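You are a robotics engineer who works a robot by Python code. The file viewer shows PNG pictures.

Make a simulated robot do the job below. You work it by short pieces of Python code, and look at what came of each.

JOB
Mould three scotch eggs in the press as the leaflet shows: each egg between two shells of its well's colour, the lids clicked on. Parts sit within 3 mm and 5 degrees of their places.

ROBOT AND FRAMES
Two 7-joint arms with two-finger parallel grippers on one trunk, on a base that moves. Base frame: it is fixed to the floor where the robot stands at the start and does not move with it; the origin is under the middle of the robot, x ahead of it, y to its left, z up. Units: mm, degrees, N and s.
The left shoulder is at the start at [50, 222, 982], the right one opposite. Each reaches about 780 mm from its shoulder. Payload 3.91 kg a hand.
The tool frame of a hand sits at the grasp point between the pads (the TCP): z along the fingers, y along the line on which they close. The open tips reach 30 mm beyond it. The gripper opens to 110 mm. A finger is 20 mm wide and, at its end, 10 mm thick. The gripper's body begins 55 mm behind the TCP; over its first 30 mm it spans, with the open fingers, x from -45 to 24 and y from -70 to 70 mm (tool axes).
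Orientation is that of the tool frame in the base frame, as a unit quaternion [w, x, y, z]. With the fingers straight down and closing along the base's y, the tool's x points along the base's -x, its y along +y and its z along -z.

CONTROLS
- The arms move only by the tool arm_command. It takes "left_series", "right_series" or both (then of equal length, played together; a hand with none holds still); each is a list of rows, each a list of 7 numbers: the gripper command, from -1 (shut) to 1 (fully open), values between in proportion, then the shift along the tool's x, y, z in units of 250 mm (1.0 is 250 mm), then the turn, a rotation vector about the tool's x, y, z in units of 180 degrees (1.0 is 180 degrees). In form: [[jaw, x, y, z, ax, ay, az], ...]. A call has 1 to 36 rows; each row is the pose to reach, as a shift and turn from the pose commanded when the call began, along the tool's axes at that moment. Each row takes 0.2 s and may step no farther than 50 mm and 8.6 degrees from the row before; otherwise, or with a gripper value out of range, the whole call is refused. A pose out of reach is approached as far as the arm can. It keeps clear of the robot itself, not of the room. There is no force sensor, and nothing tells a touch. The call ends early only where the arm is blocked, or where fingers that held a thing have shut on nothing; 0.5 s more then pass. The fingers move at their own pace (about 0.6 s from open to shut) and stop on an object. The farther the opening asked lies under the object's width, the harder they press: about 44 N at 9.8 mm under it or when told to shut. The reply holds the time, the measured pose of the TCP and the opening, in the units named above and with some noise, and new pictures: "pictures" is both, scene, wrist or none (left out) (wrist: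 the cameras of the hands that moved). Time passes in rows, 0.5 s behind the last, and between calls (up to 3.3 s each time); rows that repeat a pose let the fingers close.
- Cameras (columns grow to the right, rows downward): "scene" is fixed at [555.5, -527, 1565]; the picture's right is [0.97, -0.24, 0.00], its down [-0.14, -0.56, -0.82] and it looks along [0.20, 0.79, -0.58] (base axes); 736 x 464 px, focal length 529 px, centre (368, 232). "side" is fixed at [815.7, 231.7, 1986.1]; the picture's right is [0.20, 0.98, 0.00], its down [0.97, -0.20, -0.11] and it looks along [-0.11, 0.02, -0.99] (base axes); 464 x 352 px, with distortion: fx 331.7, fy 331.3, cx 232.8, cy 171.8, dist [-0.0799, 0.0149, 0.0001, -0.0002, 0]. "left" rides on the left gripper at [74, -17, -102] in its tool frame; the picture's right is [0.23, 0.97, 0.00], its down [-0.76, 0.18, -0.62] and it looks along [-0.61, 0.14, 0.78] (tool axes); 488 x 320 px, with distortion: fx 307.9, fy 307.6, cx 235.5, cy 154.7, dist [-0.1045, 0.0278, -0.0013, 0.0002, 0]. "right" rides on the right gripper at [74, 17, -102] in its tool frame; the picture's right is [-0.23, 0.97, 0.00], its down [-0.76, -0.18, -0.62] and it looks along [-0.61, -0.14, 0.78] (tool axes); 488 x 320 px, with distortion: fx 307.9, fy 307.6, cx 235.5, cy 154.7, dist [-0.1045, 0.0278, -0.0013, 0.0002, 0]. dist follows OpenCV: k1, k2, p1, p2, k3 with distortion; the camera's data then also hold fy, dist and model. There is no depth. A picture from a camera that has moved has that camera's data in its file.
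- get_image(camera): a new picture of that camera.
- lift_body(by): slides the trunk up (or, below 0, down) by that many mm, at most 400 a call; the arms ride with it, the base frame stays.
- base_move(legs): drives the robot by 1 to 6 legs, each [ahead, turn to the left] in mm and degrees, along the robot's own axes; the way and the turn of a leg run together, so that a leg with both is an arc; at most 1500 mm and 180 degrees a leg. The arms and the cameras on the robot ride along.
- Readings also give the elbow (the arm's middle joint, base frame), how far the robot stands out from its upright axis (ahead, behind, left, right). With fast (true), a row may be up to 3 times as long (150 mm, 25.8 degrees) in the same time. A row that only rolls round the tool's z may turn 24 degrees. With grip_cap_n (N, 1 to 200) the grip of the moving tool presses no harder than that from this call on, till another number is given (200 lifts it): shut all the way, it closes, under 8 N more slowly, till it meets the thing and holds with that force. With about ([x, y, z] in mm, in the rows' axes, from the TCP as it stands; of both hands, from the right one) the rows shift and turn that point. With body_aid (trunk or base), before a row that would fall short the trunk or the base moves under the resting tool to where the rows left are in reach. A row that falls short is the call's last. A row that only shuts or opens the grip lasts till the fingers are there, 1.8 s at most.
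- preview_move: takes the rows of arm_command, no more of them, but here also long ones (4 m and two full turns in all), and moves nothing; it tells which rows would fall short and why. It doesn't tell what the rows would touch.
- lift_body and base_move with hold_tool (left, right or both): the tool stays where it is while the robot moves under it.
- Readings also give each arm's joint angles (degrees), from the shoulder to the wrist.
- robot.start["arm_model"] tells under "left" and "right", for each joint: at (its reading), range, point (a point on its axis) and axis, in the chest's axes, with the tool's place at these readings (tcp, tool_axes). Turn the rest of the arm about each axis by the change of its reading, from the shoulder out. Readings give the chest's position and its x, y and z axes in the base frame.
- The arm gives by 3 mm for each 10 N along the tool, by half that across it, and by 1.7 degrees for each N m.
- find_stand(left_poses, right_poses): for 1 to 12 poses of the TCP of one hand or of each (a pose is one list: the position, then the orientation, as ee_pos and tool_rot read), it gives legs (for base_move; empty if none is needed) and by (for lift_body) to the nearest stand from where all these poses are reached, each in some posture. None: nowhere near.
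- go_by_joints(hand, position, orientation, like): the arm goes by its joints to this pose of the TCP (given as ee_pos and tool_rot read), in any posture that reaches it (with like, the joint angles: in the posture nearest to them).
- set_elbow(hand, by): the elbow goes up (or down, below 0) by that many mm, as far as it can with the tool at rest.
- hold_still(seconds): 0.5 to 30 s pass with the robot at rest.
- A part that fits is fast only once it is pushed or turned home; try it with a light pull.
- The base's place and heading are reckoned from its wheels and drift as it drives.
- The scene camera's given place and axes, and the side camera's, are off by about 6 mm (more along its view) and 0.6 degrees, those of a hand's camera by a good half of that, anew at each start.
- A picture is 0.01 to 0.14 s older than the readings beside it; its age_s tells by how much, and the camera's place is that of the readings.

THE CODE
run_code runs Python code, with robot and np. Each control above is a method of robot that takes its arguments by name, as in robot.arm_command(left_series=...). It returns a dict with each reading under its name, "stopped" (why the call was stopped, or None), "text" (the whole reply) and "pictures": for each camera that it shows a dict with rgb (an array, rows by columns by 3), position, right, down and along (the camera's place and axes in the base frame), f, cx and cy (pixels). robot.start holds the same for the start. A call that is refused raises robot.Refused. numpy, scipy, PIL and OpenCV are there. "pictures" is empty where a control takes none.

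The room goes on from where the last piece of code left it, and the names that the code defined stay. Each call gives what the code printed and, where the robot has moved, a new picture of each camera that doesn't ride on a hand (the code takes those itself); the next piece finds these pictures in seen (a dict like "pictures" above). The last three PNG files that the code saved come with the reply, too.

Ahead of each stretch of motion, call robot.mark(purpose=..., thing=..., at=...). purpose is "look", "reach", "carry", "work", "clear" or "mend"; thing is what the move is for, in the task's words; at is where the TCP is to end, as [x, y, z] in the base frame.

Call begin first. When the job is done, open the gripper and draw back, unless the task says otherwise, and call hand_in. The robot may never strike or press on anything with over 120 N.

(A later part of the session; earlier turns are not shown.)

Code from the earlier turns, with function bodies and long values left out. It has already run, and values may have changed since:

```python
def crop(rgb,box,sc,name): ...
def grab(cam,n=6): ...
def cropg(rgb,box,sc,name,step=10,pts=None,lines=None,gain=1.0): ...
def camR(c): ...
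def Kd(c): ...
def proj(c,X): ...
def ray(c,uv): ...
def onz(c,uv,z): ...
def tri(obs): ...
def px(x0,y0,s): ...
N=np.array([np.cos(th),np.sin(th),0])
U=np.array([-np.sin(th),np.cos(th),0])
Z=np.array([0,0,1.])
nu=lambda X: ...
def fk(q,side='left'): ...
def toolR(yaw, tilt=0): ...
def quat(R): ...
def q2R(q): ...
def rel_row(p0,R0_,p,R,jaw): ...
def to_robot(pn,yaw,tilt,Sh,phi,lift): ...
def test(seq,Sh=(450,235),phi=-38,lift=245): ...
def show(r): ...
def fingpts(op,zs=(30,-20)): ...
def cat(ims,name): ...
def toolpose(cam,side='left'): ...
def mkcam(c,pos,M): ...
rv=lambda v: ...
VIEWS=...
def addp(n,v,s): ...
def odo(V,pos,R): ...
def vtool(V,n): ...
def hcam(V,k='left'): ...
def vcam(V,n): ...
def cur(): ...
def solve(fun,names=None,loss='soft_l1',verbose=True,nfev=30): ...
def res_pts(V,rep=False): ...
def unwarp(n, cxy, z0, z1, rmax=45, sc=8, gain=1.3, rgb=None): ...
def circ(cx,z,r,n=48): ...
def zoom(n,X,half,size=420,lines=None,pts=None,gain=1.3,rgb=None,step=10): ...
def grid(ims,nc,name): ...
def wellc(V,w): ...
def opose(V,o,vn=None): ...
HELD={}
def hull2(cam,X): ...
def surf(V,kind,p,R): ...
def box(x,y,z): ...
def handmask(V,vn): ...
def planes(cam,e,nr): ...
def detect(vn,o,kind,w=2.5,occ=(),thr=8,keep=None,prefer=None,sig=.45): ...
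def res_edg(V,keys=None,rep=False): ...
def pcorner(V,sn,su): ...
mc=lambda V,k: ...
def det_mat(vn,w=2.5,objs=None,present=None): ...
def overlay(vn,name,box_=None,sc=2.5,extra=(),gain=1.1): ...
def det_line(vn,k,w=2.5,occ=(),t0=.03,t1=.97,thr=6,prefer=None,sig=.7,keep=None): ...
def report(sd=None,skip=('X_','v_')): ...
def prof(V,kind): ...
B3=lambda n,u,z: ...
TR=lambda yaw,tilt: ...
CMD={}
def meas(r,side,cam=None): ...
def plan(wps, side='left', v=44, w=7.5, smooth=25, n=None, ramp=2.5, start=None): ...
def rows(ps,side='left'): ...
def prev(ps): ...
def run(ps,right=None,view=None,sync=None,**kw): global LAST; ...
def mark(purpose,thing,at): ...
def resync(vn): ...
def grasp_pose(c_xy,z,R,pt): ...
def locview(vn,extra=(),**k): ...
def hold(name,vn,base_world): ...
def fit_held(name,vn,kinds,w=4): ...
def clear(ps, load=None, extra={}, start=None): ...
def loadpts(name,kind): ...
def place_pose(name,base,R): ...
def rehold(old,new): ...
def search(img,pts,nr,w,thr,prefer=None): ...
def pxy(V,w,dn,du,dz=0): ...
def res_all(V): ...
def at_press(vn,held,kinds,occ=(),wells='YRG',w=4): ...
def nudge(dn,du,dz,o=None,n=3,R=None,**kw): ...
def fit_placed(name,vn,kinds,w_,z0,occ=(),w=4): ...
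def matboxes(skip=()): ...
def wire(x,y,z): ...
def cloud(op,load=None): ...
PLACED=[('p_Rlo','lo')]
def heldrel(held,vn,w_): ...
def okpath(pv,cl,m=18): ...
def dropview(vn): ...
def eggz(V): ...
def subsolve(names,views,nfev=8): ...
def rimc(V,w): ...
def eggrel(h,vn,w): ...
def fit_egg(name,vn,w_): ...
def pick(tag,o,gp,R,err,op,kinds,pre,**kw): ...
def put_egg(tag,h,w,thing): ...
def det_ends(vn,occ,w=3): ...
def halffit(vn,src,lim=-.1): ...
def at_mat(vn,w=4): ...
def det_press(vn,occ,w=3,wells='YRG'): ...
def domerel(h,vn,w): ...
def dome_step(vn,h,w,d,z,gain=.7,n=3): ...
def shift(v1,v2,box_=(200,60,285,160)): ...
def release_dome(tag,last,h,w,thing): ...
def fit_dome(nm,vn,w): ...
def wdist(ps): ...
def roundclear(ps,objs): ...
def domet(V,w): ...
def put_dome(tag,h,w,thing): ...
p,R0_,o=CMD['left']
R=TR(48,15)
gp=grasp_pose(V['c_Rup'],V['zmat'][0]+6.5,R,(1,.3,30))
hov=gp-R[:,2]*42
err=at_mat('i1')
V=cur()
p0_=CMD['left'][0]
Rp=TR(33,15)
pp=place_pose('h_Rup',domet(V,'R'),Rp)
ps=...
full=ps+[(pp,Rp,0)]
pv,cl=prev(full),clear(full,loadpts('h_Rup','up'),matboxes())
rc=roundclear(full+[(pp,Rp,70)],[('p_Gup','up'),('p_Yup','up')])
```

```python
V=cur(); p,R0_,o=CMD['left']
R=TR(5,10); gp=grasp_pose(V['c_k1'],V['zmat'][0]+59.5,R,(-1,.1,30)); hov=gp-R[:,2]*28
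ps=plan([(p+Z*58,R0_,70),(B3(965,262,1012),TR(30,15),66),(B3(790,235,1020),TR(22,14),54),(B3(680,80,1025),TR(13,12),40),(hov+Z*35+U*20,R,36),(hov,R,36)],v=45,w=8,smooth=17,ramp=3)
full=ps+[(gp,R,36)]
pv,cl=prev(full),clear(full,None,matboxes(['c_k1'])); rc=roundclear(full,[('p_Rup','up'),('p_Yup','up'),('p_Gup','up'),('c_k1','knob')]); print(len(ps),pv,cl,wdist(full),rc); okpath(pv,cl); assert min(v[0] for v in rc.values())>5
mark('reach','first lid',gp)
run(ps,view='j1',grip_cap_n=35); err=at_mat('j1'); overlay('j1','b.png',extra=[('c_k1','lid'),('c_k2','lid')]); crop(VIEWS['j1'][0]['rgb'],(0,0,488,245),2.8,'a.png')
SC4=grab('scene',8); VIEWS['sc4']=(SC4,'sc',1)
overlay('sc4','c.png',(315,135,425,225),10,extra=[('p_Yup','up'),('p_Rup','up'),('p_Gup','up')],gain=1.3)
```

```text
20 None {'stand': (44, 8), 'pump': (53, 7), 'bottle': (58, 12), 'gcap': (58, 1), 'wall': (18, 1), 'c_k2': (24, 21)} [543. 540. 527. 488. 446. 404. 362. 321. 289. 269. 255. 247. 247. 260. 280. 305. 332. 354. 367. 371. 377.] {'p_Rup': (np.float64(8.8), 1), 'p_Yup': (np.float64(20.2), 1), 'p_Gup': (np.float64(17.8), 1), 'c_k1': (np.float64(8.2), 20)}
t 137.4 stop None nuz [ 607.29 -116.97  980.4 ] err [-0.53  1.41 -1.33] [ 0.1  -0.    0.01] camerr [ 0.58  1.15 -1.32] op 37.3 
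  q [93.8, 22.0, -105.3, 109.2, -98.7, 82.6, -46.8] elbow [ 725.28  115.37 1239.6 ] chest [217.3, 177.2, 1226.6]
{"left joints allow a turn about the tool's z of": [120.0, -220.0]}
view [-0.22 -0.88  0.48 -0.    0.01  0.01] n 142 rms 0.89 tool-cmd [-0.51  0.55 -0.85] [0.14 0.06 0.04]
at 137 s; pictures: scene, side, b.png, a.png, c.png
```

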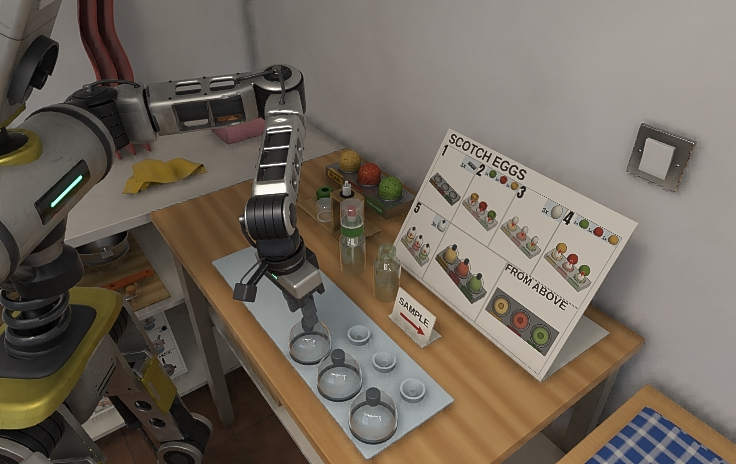

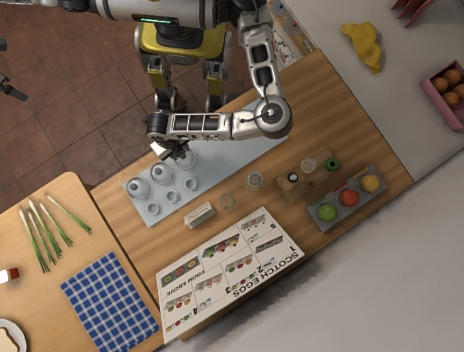

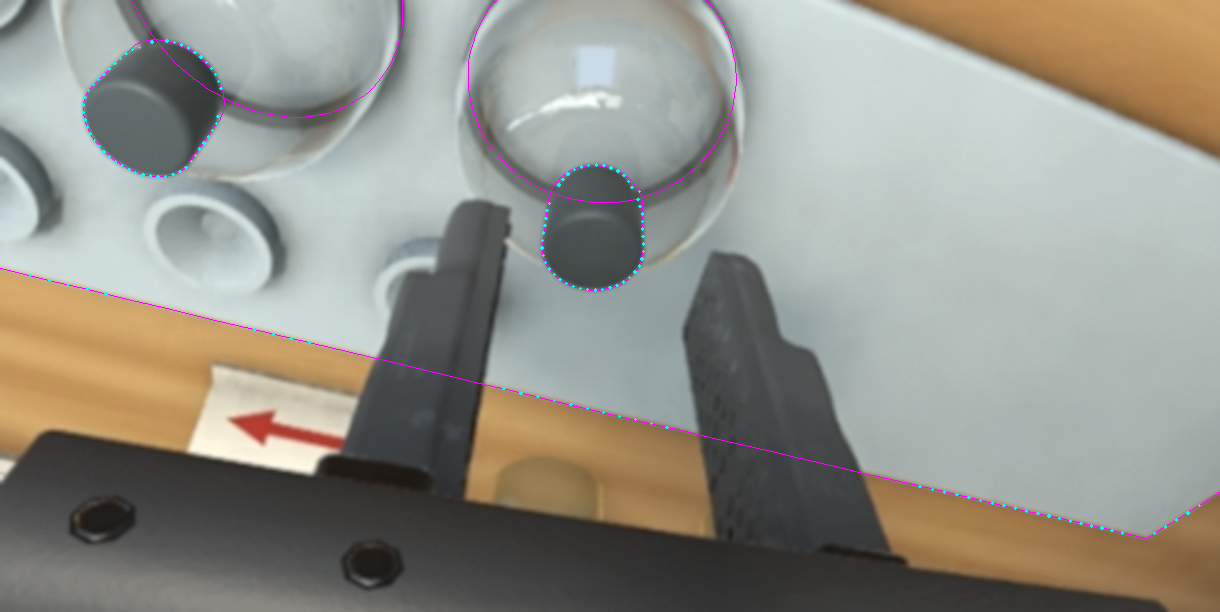

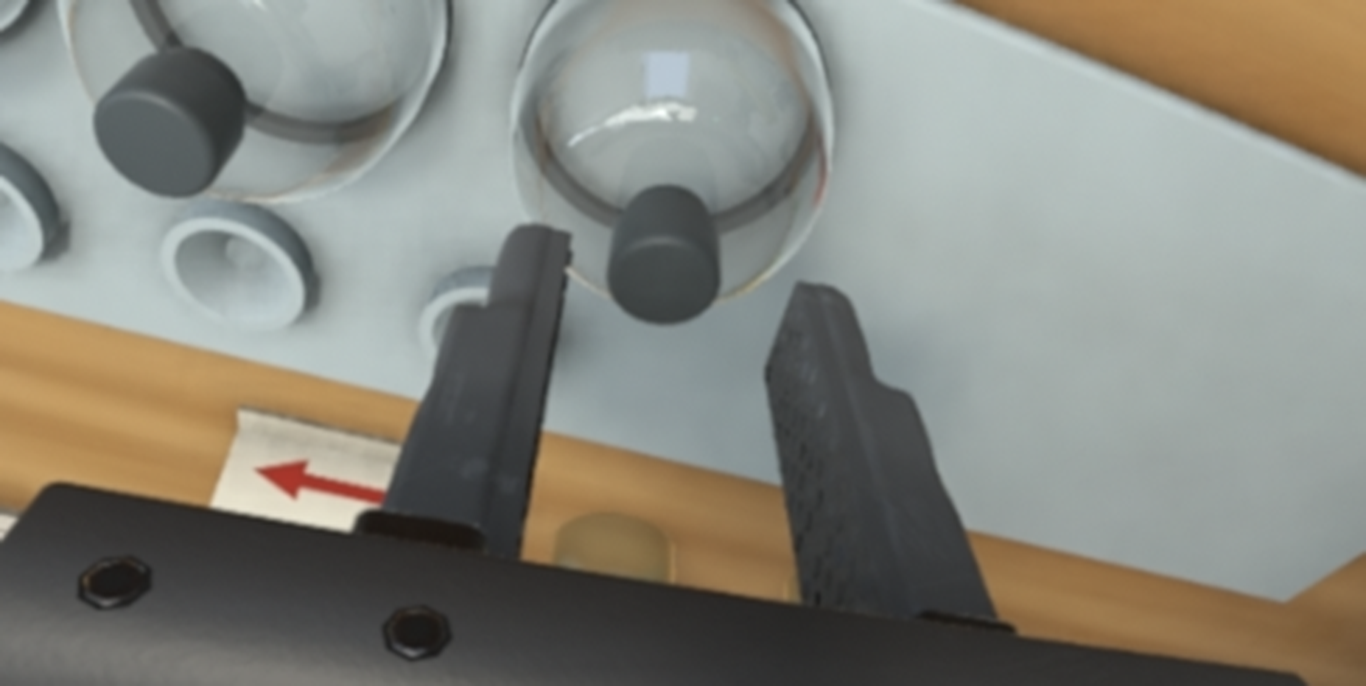

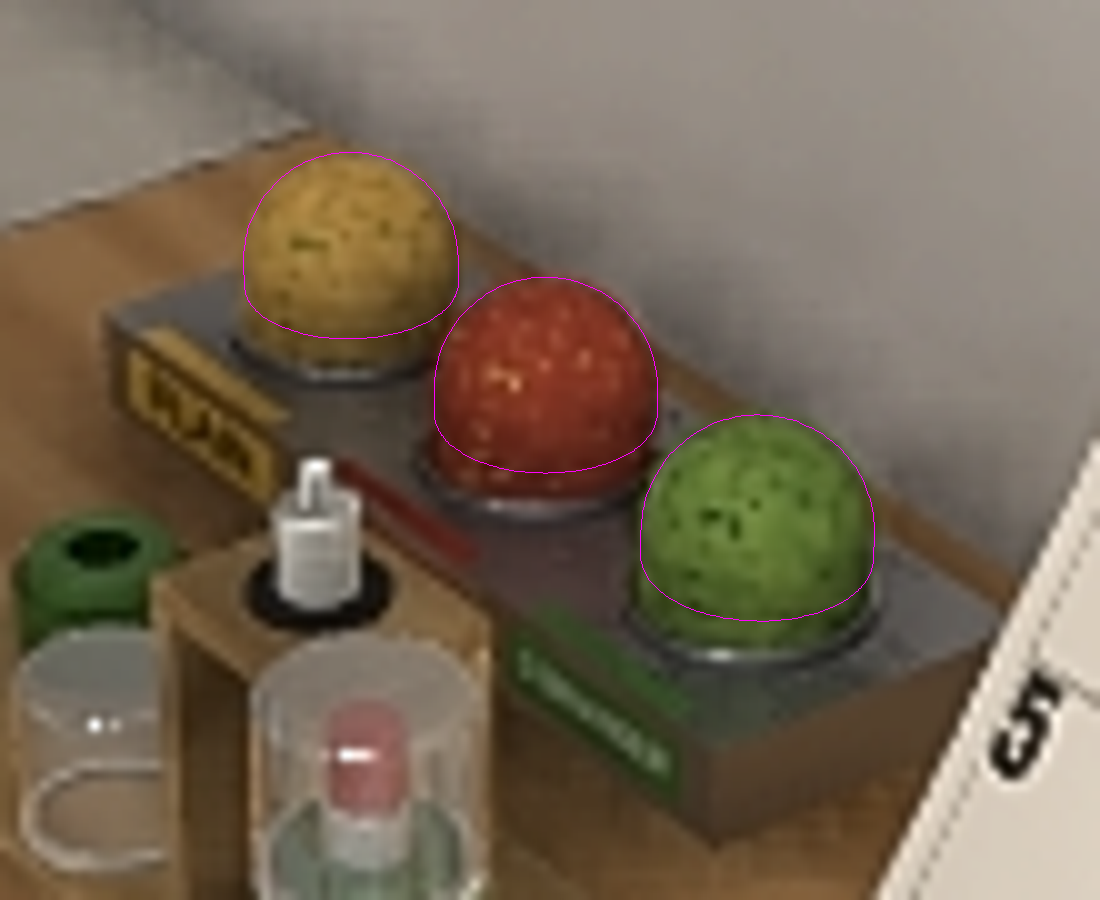

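```python
pick('j','c_k1',gp,R,err,36,['knob'],28)
print(shift('j2','j3',(205,25,280,60)))
cat([cropg(VIEWS[vn][0]['rgb'],(160,0,320,150),4.3,None) for vn in('j2','j3')],'b.png')
def lidpts(name):
    V=cur(); return (np.r_[circ([0,0],0,38),circ([0,0],30,38),circ([0,0],0,20)]+V[name][:3])@HELD[name].T
V=cur(); p0_=CMD['left'][0]
Rp=TR(22,10); pp=place_pose('h_k1',wellc(V,'Y'),Rp); print(nu(pp))
ps=plan([(p0_+Z*45,R,0),(B3(665,30,1050),TR(9,10),0),(B3(800,245,1075),TR(16,10),0),(pp+Z*95-N*45-U*20,Rp,0),(pp+Z*75,Rp,0),(pp+Z*45,Rp,0)],v=44,smooth=16,ramp=4)
full=ps+[(pp,Rp,0)]
pv,cl=prev(full),clear(full,lidpts('h_k1'),matboxes()); print(len(ps),pv,cl,wdist(full))
```

```text
t 138.9 stop None nuz [ 612.46 -118.59  954.9 ] err [-0.52 -0.31  0.23] [-0.03 -0.03  0.22] camerr [ 0.13 -0.32  0.37] op 37.3 
  q [91.1, 21.9, -107.3, 107.5, -101.8, 80.3, -47.4] elbow [ 727.58  113.59 1224.1 ] chest [217.3, 177.2, 1226.6]
{"left joints allow a turn about the tool's z of": [120.0, -230.0]}
view [ 0.01  0.59  0.88  0.09  0.05 -0.14] n 143 rms 1.18 tool-cmd [0.03 0.22 1.18] [0.07 0.07 0.03]
residual (tool axes) [-0.61 -0.13 -1.61]
t 139.7 stop None nuz [ 613.04 -118.5   955.1 ] err [ 0.36 -0.31  1.96] [ 0.1  -0.    0.01] camerr [ 1.75 -0.49  0.39] op 20.3 
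  q [91.0, 21.9, -107.4, 107.4, -102.0, 80.2, -47.4] elbow [ 727.58  113.59 1224.1 ] chest [217.3, 177.2, 1226.6]
{"left joints allow a turn about the tool's z of": [120.0, -230.0]}
view [-0.21  0.06 -0.1   0.03  0.02 -0.07] n 101 rms 1.13 tool-cmd [ 0.89 -0.27  1.07] [0.14 0.06 0.01]
('j3', 'h_k1', 'knob') 20 mean -0.07 rms 0.25
h_k1 [  4.47   2.61 -88.66   0.04  -0.  ] +- [0.25 0.23 0.28 0.14 0.14] base [ 618.68 -117.69  865.56] axis tilt n,u (deg) [-0.02 -0.04]
shift on closing [-0.   -0.4   0.27  0.04 -0.  ]
(array([0.38, 0.99]), 0.97)
[1023.95  352.33  975.72]
21 None {'stand': (40, 12), 'bottle': (46, 9), 'wall': (23, 22), 'c_k2': (13, 1)} [377. 374. 365. 340. 312. 287. 269. 263. 265. 273. 288. 309. 340. 380. 422. 464. 506. 540. 555. 558. 558. 561.]
at 140 s; pictures: scene, side, a.png, b.png
```

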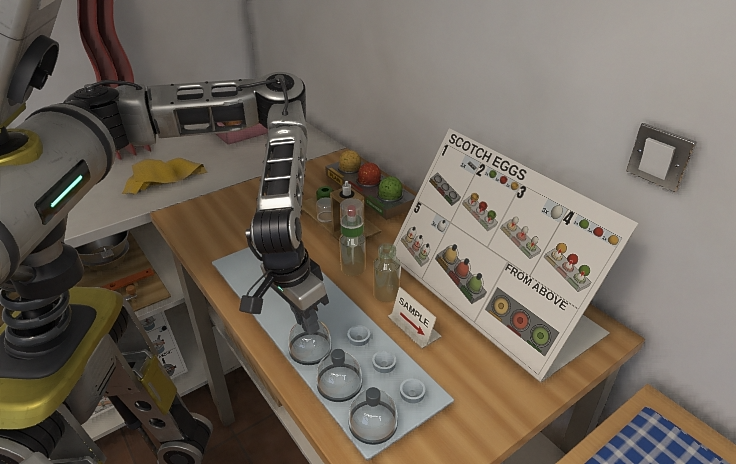

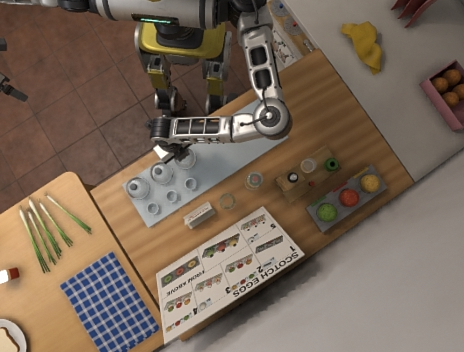

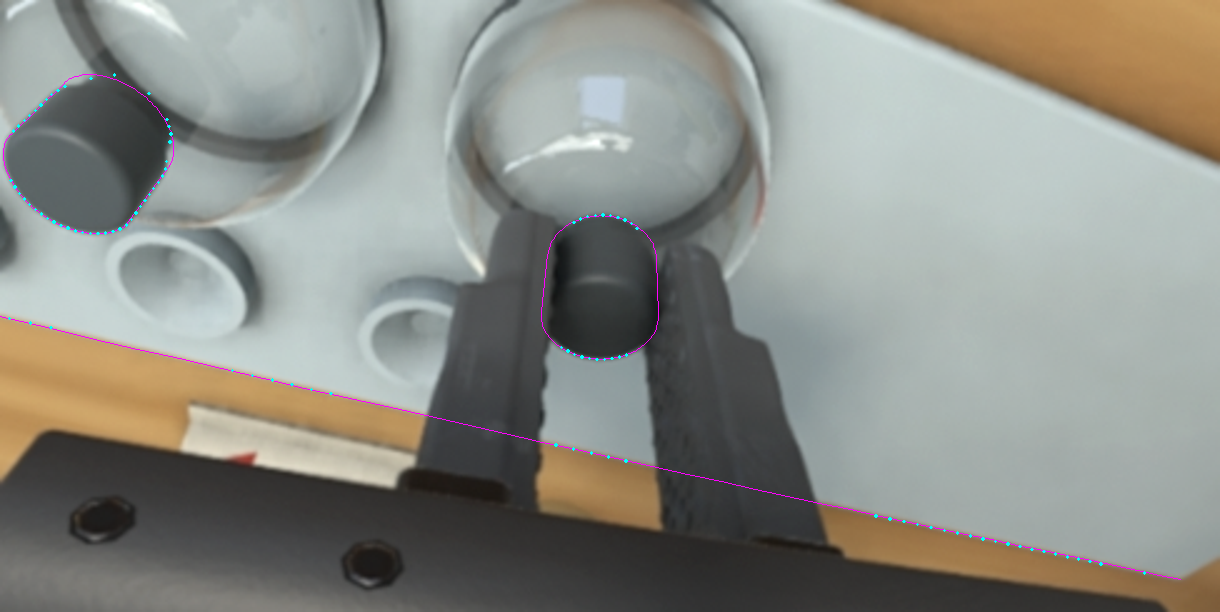

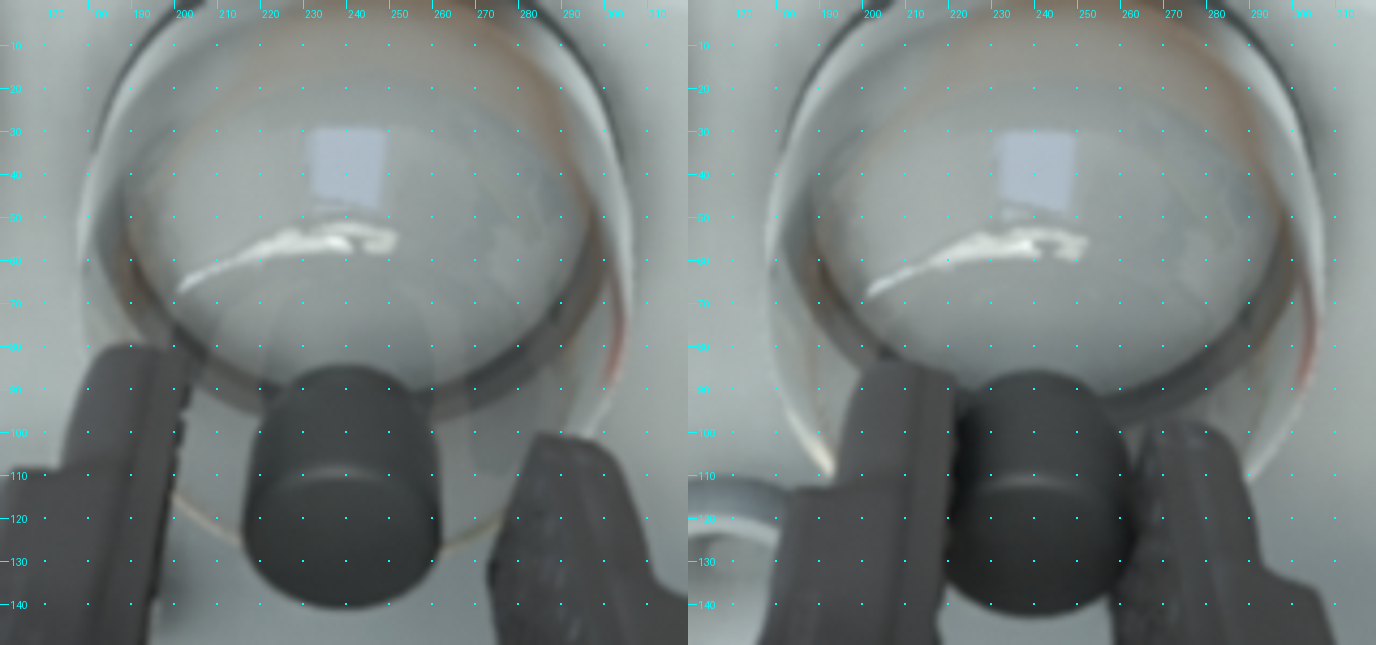

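```python
mark('carry','first lid',pp)
run(ps,view='j4')
at_press('j4',None,None,PLACED+[('h_k1','knob')],wells='')
def lidrel(h,vn,w): V=cur(); p,Rr=opose(V,h,vn); return nu(p-wellc(V,w)),np.degrees(nu(Rr[:,2])[:2])
print(lidrel('h_k1','j4','Y'))
overlay('j4','a.png',(0,0,488,200),2.8,extra=[('h_k1','knob'),('h_k1','lid'),('wellY','wellin')])
V=cur(); hc=vcam(V,'j3'); pL,RL=opose(V,'h_k1','j3'); ln=[proj(hc,circ([0,0],z_,r_)@RL.T+pL) for z_,r_ in((0,37.5),)]
cat([cropg(VIEWS[vn][0]['rgb'],(160,0,320,150),4.3,None,lines=ln,gain=g_) for vn,g_ in(('j3',1),('j4',1.5))],'b.png')
```

```text
t 144.3 stop None nuz [1023.94  351.68 1021.4 ] err [-0.02 -0.66  0.68] [ 0.02 -0.13 -0.21] camerr [-1.79 -0.76 -1.53] op 20.2 
  q [97.8, 73.3, -108.3, 44.7, -86.2, 75.4, -146.9] elbow [ 707.85  373.09 1234.5 ] chest [216.4, 176.5, 1225.8]
{"left joints allow a turn about the tool's z of": [20.0, -320.0]}
view [ 0.45  0.37 -0.07 -0.01 -0.05  0.08] [0.22 0.24 0.37 0.08 0.07 0.07] n 41 rms 0.90 tool-cmd [-0.35 -0.53 -0.5 ]
(array([-0.16, -0.62, 44.51]), array([-0.18,  0.15]))
at 144 s; pictures: scene, side, a.png, b.png
```

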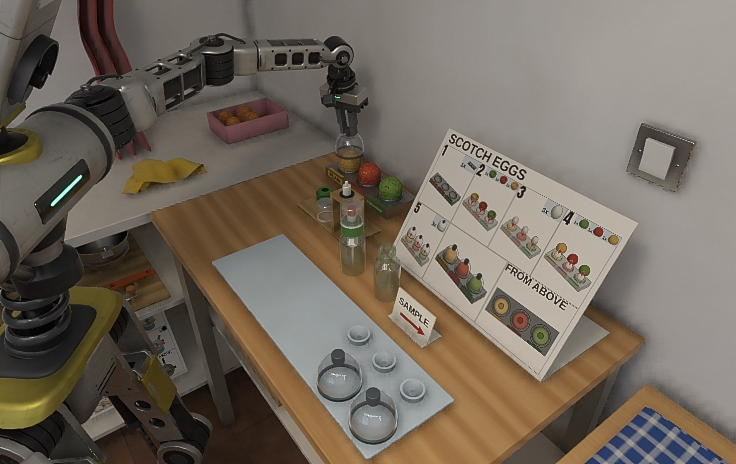

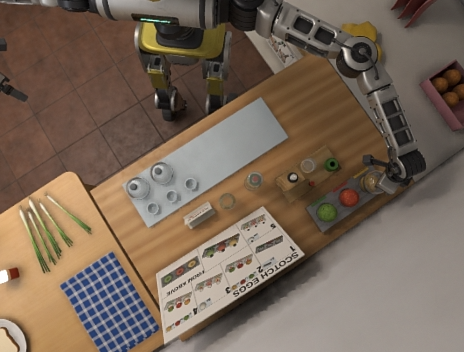

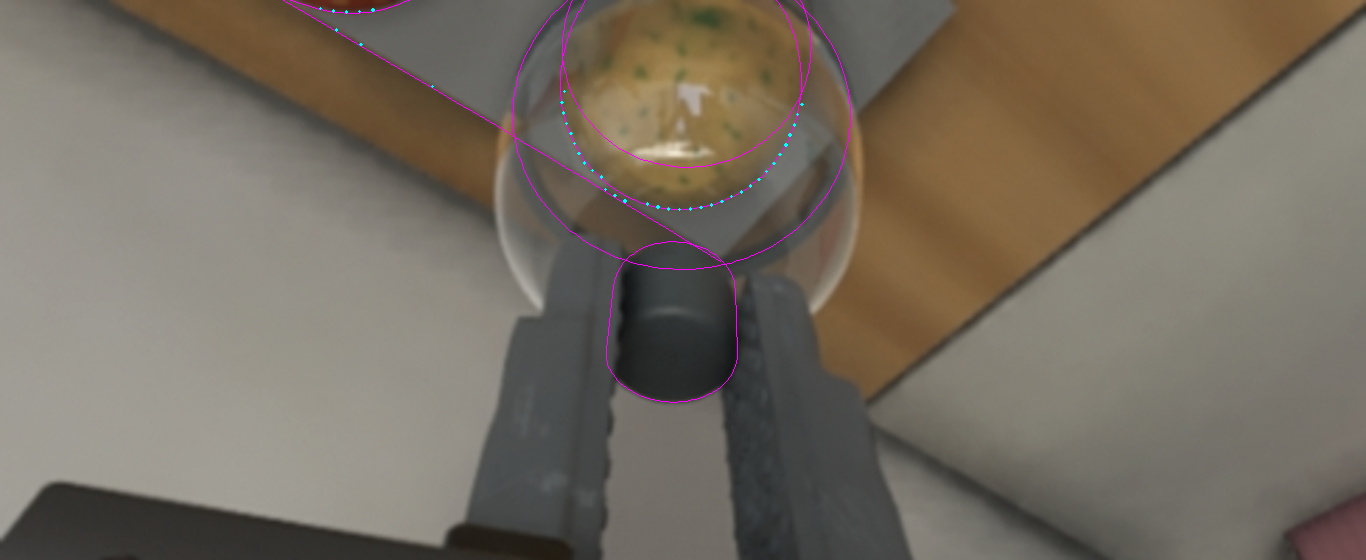

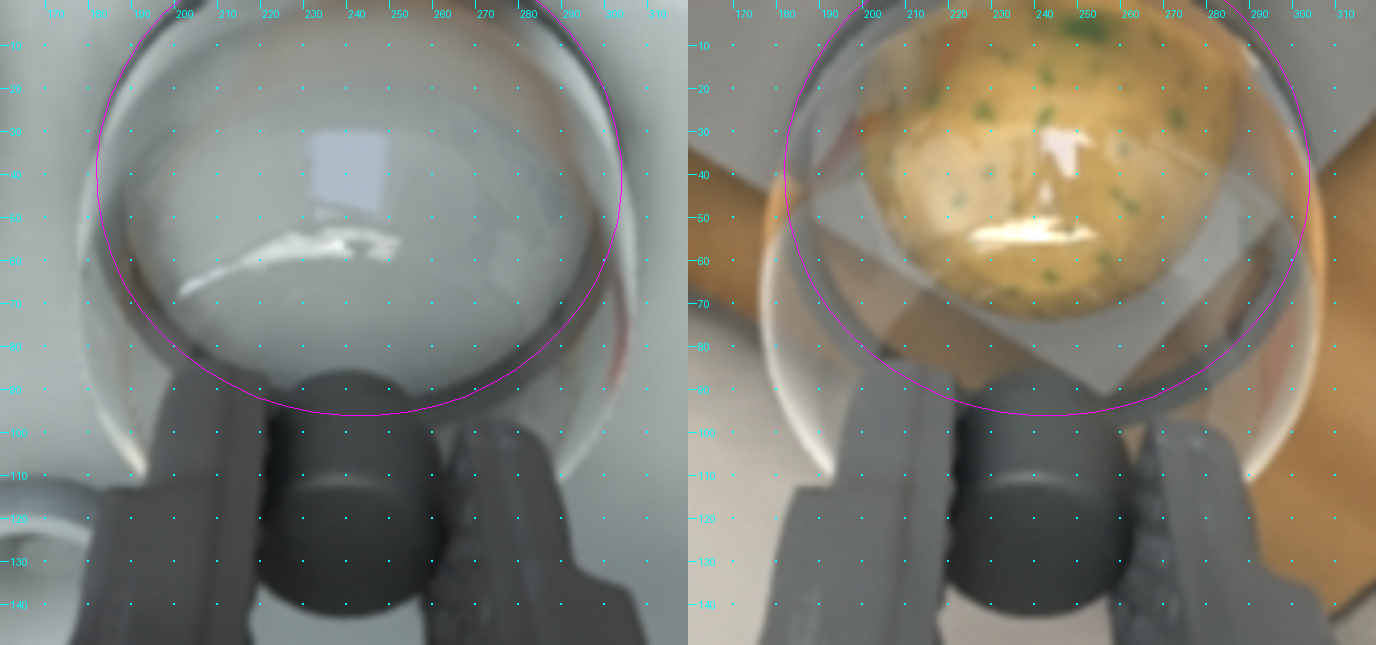

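```python
def lidview(vn,h,w,name='a.png'):
    at_press(vn,None,None,PLACED+[(h,'knob')],wells=''); d,t=lidrel(h,vn,w); print('== lid',d,t)
    overlay(vn,name,(0,0,488,200),2.8,extra=[(h,'knob'),(h,'lid')],gain=1.3); return d
nudge(.5,.5,-35,n=5,view='j5'); d=lidview('j5','h_k1','Y')
cropg(VIEWS['j5'][0]['rgb'],(160,0,330,150),6,'b.png',step=0,gain=1.6)
```

```text
t 145.7 stop None nuz [1023.15  352.96  987.7 ] err [-1.3   0.12  1.98] [ 0.12 -0.08 -0.2 ] camerr [-0.   -0.96  0.16] op 20.2 
  q [91.9, 72.4, -108.4, 43.2, -82.9, 70.6, -147.4] elbow [ 708.82  370.12 1225.1 ] chest [216.4, 176.5, 1225.8]
{"left joints allow a turn about the tool's z of": [20.0, -320.0]}
view [-0.05  0.61 -0.27  0.03 -0.01 -0.  ] [0.2  0.18 0.25 0.07 0.07 0.07] n 45 rms 0.32 tool-cmd [-0.47  0.17  0.8 ]
== lid [ 0.23  0.77 10.82] [-0.18  0.02]
at 146 s; pictures: scene, side, a.png, b.png
```

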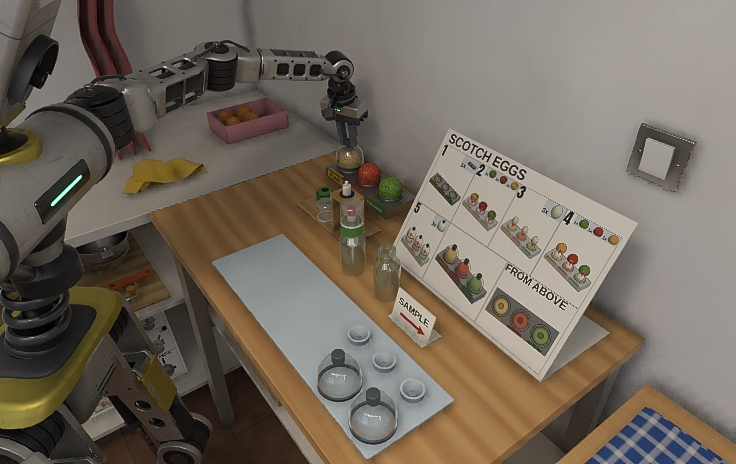

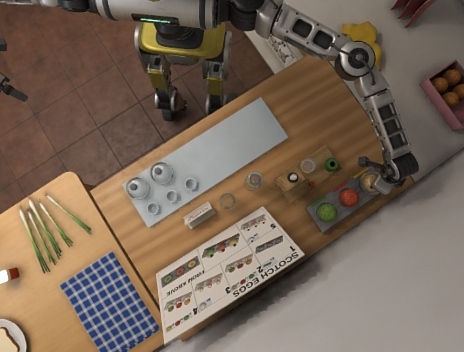

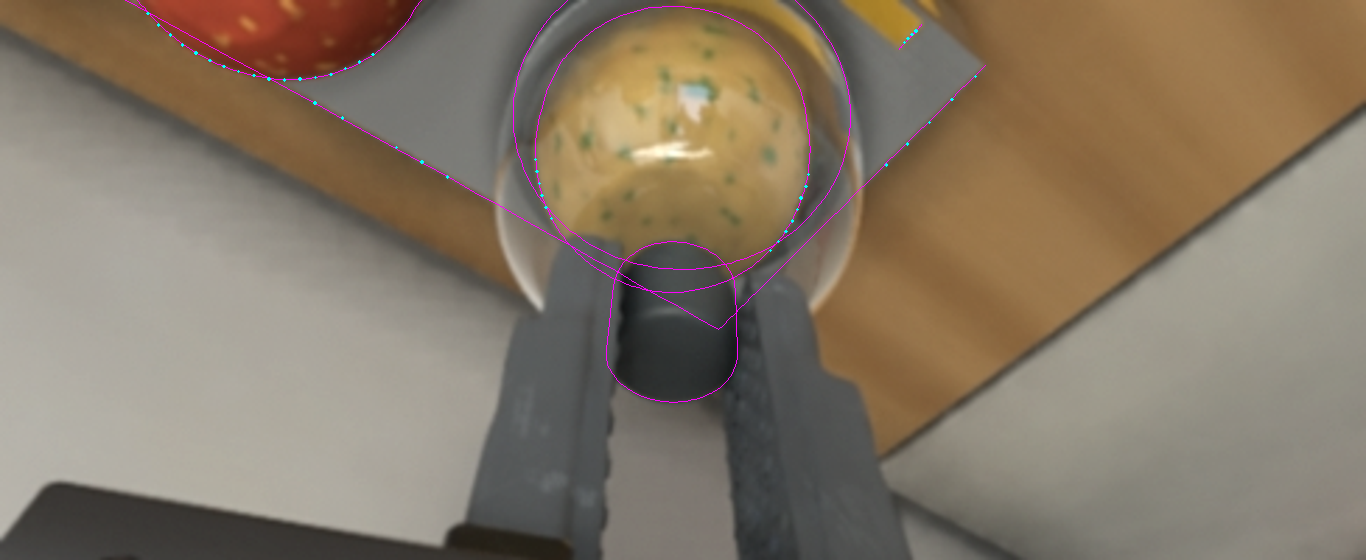

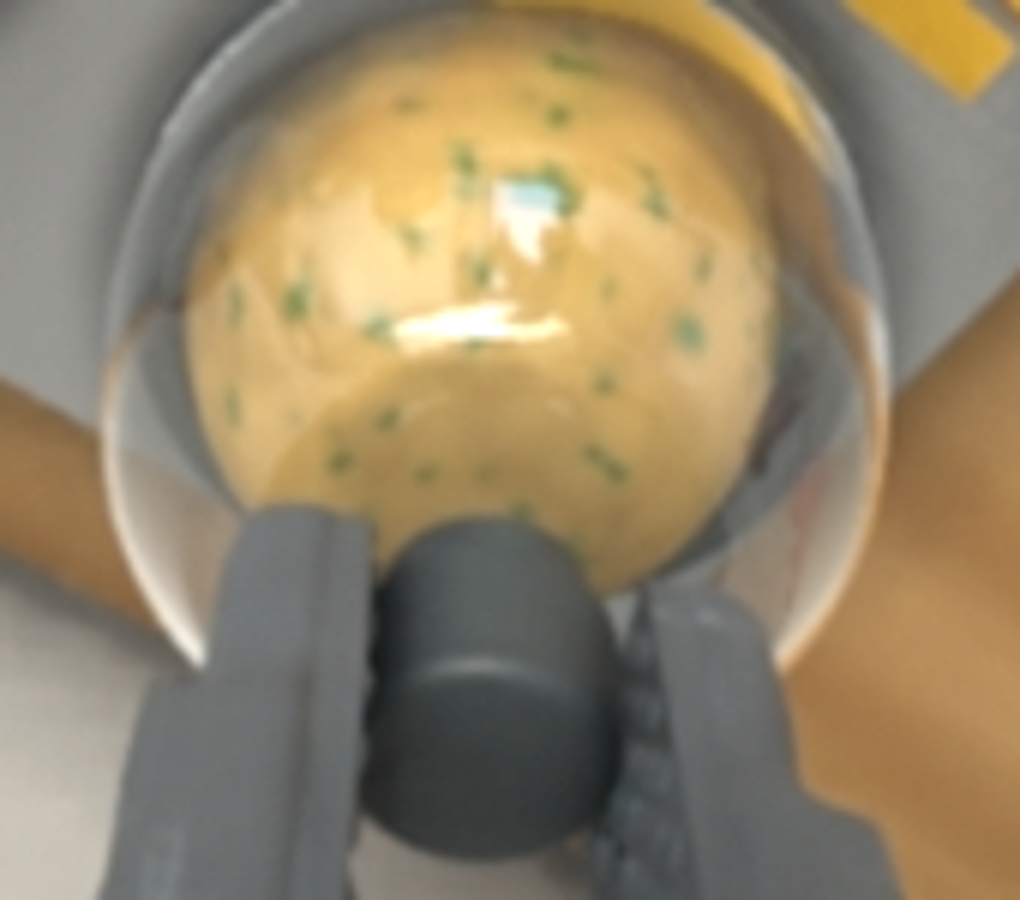

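```python
mark('work','first lid',pp)
nudge(0,-.7,-12.3,n=4,view='j6'); d=lidview('j6','h_k1','Y'); print(shift('j5','j6',(215,100,265,150)))
```

```text
t 146.8 stop None nuz [1022.36  352.85  978.7 ] err [-2.1   0.71  5.28] [ 0.2  -0.3  -0.11] camerr [-1.66 -0.87  4.  ] op 20.2 
  q [89.9, 72.0, -108.3, 42.8, -81.9, 68.8, -147.4] elbow [ 709.83  366.16 1221.6 ] chest [215.9, 176.8, 1227.3]
{"left joints allow a turn about the tool's z of": [20.0, -320.0]}
view [ 0.6  -0.01 -1.05  0.05 -0.03 -0.05] [0.19 0.17 0.22 0.07 0.07 0.07] n 45 rms 0.49 tool-cmd [-1.32 -0.32  3.59]
== lid [-0.29 -0.37  1.32] [-0.4  -0.01]
(array([ 0.01, -0.01]), 0.95)
at 147 s; pictures: scene, side, a.png
```

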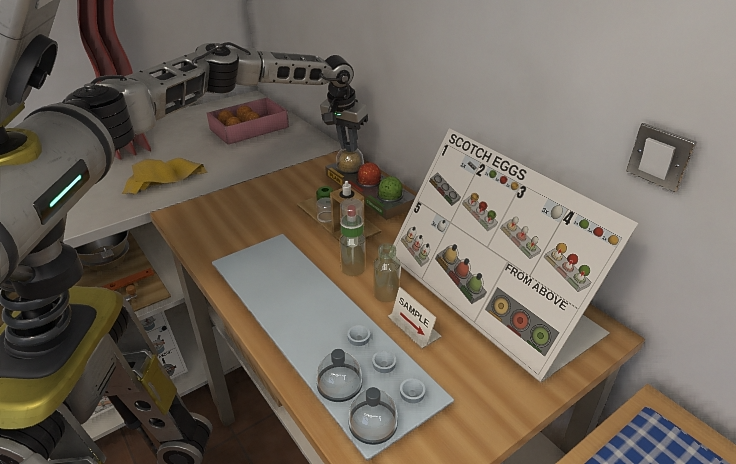

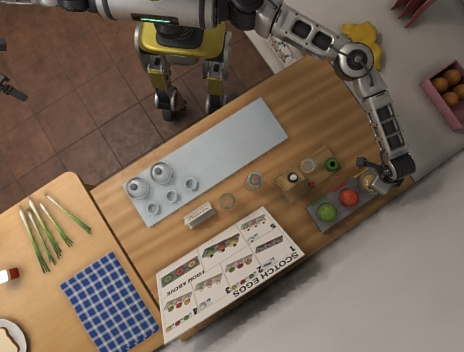

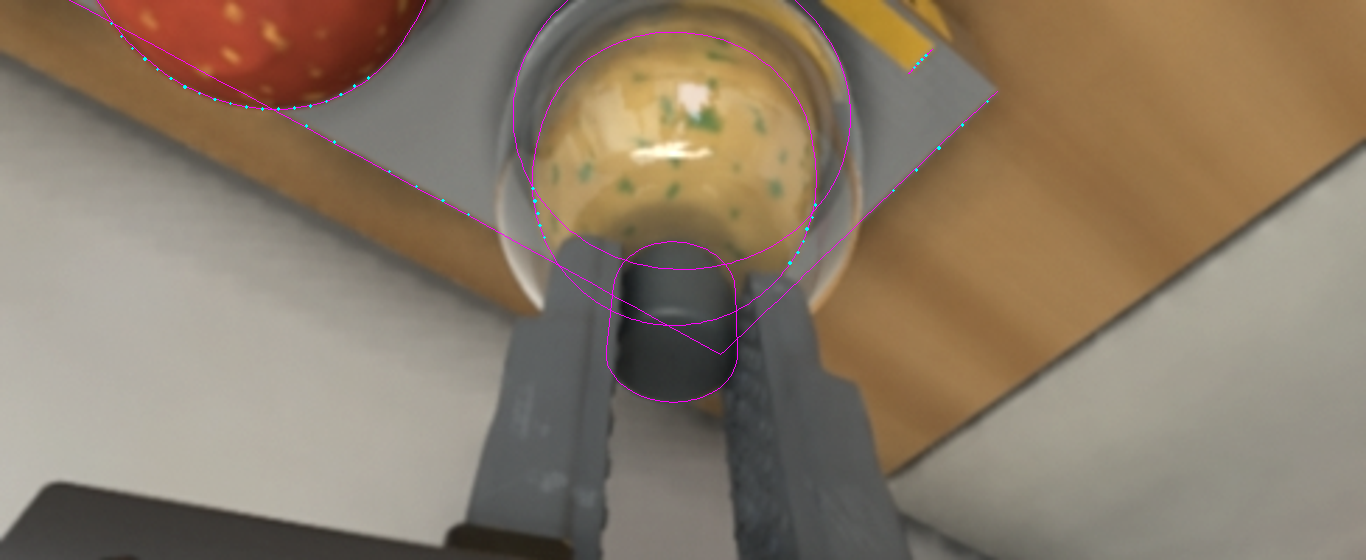

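```python
nudge(.9,.3,-6,n=3,view='j7'); d=lidview('j7','h_k1','Y'); print('knob',shift('j6','j7',(215,100,265,150)),'ball',shift('j6','j7',(200,25,285,85)),'stripe',shift('j6','j7',(305,2,365,60)))
```

```text
t 147.7 stop None nuz [1021.84  351.54  977.7 ] err [-3.51 -0.89 10.28] [ 0.11 -0.09 -0.1 ] camerr [-3.17 -0.53  8.68] op 20.2 
  q [89.2, 71.3, -108.1, 41.6, -81.3, 68.8, -148.0] elbow [ 713.43  362.79 1219.  ] chest [215.0, 175.0, 1227.5]
{"left joints allow a turn about the tool's z of": [20.0, -320.0]}
view [ 0.63  0.06 -0.96  0.06 -0.03 -0.05] [0.19 0.16 0.21 0.07 0.07 0.07] n 45 rms 0.50 tool-cmd [-2.73 -0.88  8.52]
== lid [-0.96 -0.58  0.25] [-0.3  -0.04]
knob (array([-0.02, -0.  ]), 0.99) ball (array([-0.15,  0.79]), 0.86) stripe (array([-0.11,  1.85]), 0.96)
at 148 s; pictures: scene, side, a.png
```

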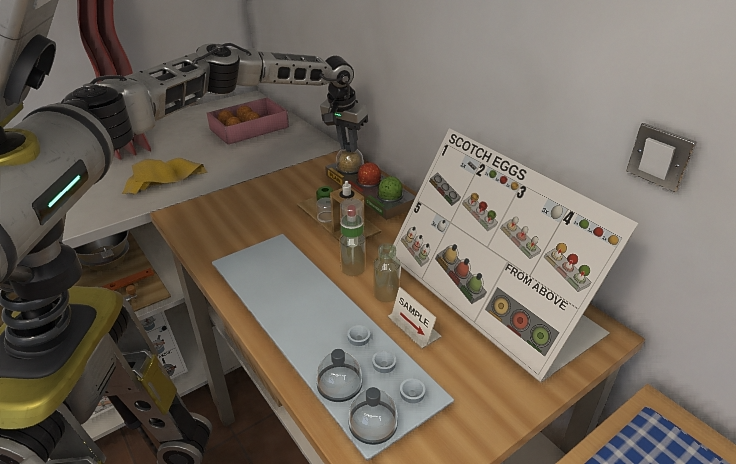

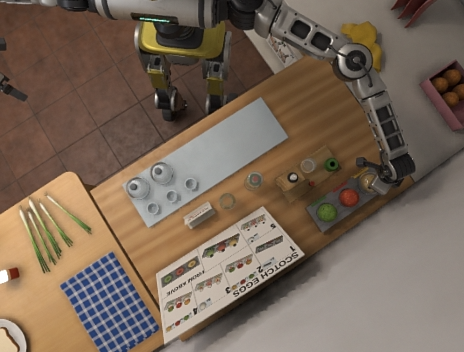

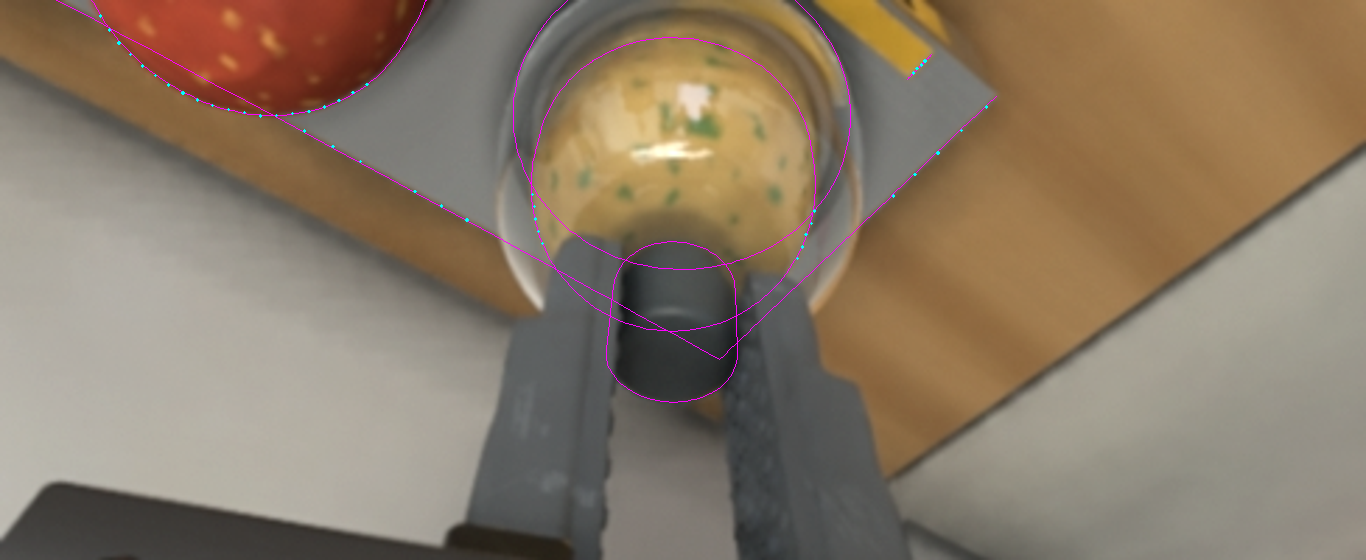

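```python
nudge(-1.4,-.5,10.2,n=3,view='j8'); d=lidview('j8','h_k1','Y'); print('knob',shift('j7','j8',(215,100,265,150)),'stripe',shift('j7','j8',(305,2,365,60)))
```

```text
t 148.4 stop None nuz [1021.97  351.6   977.7 ] err [-1.98 -0.33  0.08] [ 0.07  0.02 -0.09] camerr [-0.58 -0.01 -1.67] op 20.2 
  q [90.0, 72.1, -108.1, 43.1, -82.1, 69.2, -147.2] elbow [ 710.6   368.65 1219.2 ] chest [217.8, 177.9, 1226.9]
{"left joints allow a turn about the tool's z of": [20.0, -320.0]}
view [ 0.2  -0.09 -0.94  0.03 -0.02 -0.03] [0.19 0.16 0.21 0.07 0.07 0.07] n 44 rms 0.43 tool-cmd [-1.13 -0.33 -1.74]
== lid [-1.03 -0.62  0.17] [-0.12  0.02]
knob (array([-0.05, -0.03]), 0.99) stripe (array([-0.13,  0.35]), 0.98)
at 148 s; pictures: scene, side, a.png
```

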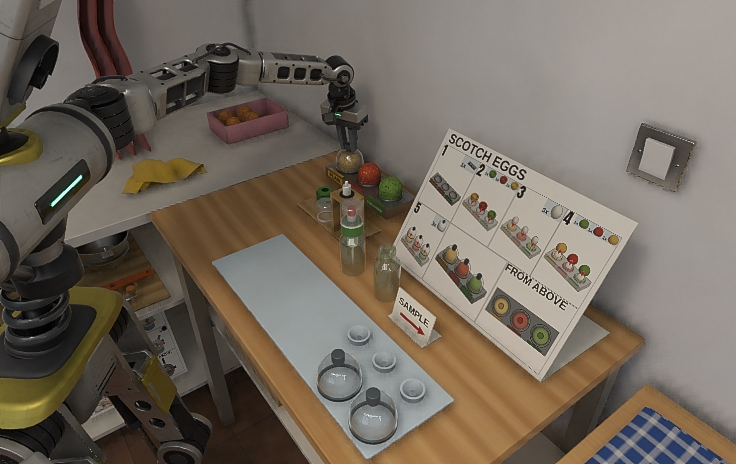

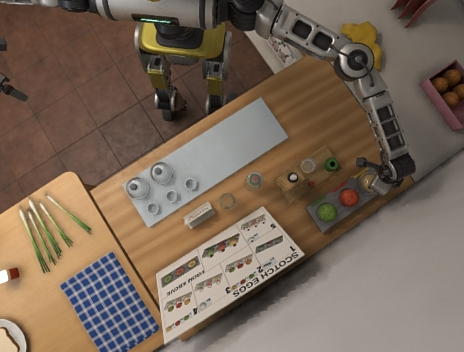

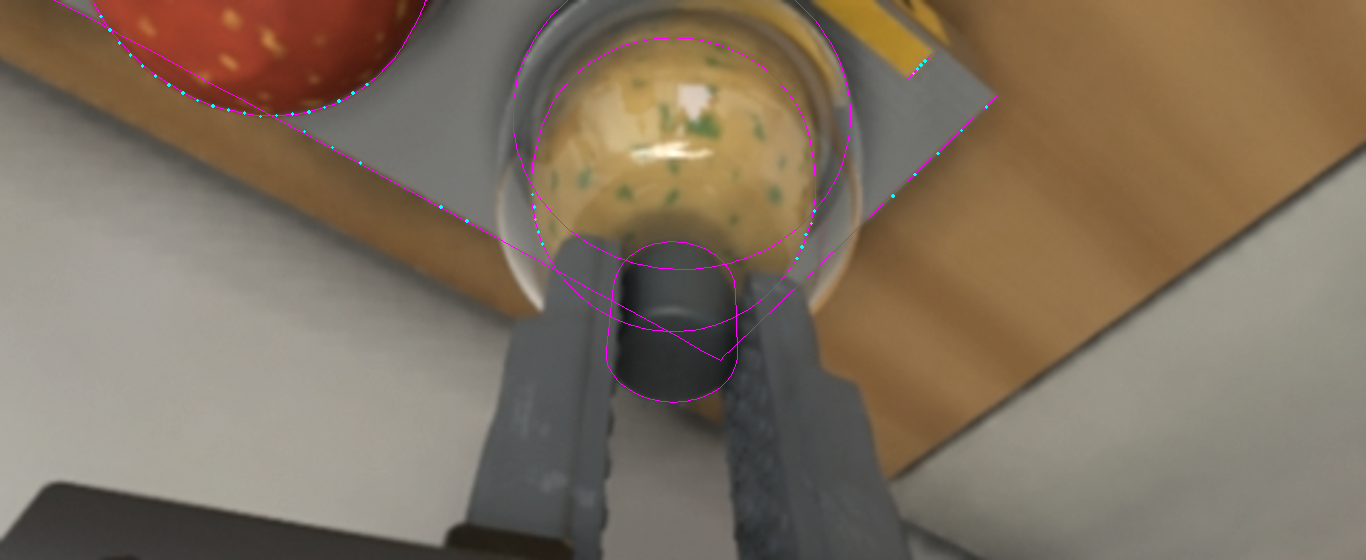

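```python
nudge(0,0,1.5,n=2,view='j9'); d=lidview('j9','h_k1','Y'); print('knob',shift('j7','j9',(215,100,265,150)),'stripe',shift('j7','j9',(305,2,365,60)),'table edge',shift('j7','j9',(400,30,480,100)))
if d[2]<.8:
    p,R,o=CMD['left']; mark('clear','first lid',p+Z*40)
    run([(p,R,36)],view='j10'); d=lidview('j10','h_k1','Y'); print('stripe',shift('j9','j10',(305,2,365,60)))
```

```text
t 149.0 stop None nuz [1022.06  351.56  977.7 ] err [-1.89 -0.37 -1.42] [-0.07  0.09 -0.21] camerr [-0.55  0.08 -3.13] op 20.2 
  q [90.0, 72.1, -108.1, 43.2, -82.1, 69.3, -147.2] elbow [ 710.6   368.65 1219.2 ] chest [218.2, 178.1, 1227.1]
{"left joints allow a turn about the tool's z of": [20.0, -320.0]}
view [ 0.23 -0.03 -0.97  0.04 -0.02 -0.03] [0.19 0.16 0.21 0.07 0.07 0.07] n 46 rms 0.40 tool-cmd [-1.02 -0.25 -3.24]
== lid [-1.07 -0.65  0.16] [-0.02  0.09]
knob (array([-0.05,  0.  ]), 0.99) stripe (array([-0.25,  0.45]), 0.98) table edge (array([-0.2 ,  0.26]), 0.99)
t 149.7 stop None nuz [1022.65  353.59  981.5 ] err [-1.3   1.65  2.38] [-0.08  0.08 -0.1 ] camerr [0.48 1.85 0.53] op 36.4 
  q [90.4, 71.9, -107.9, 42.5, -82.2, 69.9, -147.7] elbow [ 710.68  367.76 1220.9 ] chest [217.8, 178.0, 1227.3]
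{"left joints allow a turn about the tool's z of": [20.0, -320.0]}
view [ 0.61 -0.8  -0.79  0.02 -0.03 -0.05] [0.19 0.17 0.23 0.07 0.07 0.07] n 48 rms 0.41 tool-cmd [-0.15  0.79  0.67]
== lid [-0.22  0.34  4.06] [-0.01  0.12]
stripe (array([-1.37, -4.88]), 0.96)
at 150 s; pictures: scene, side, a.png
```

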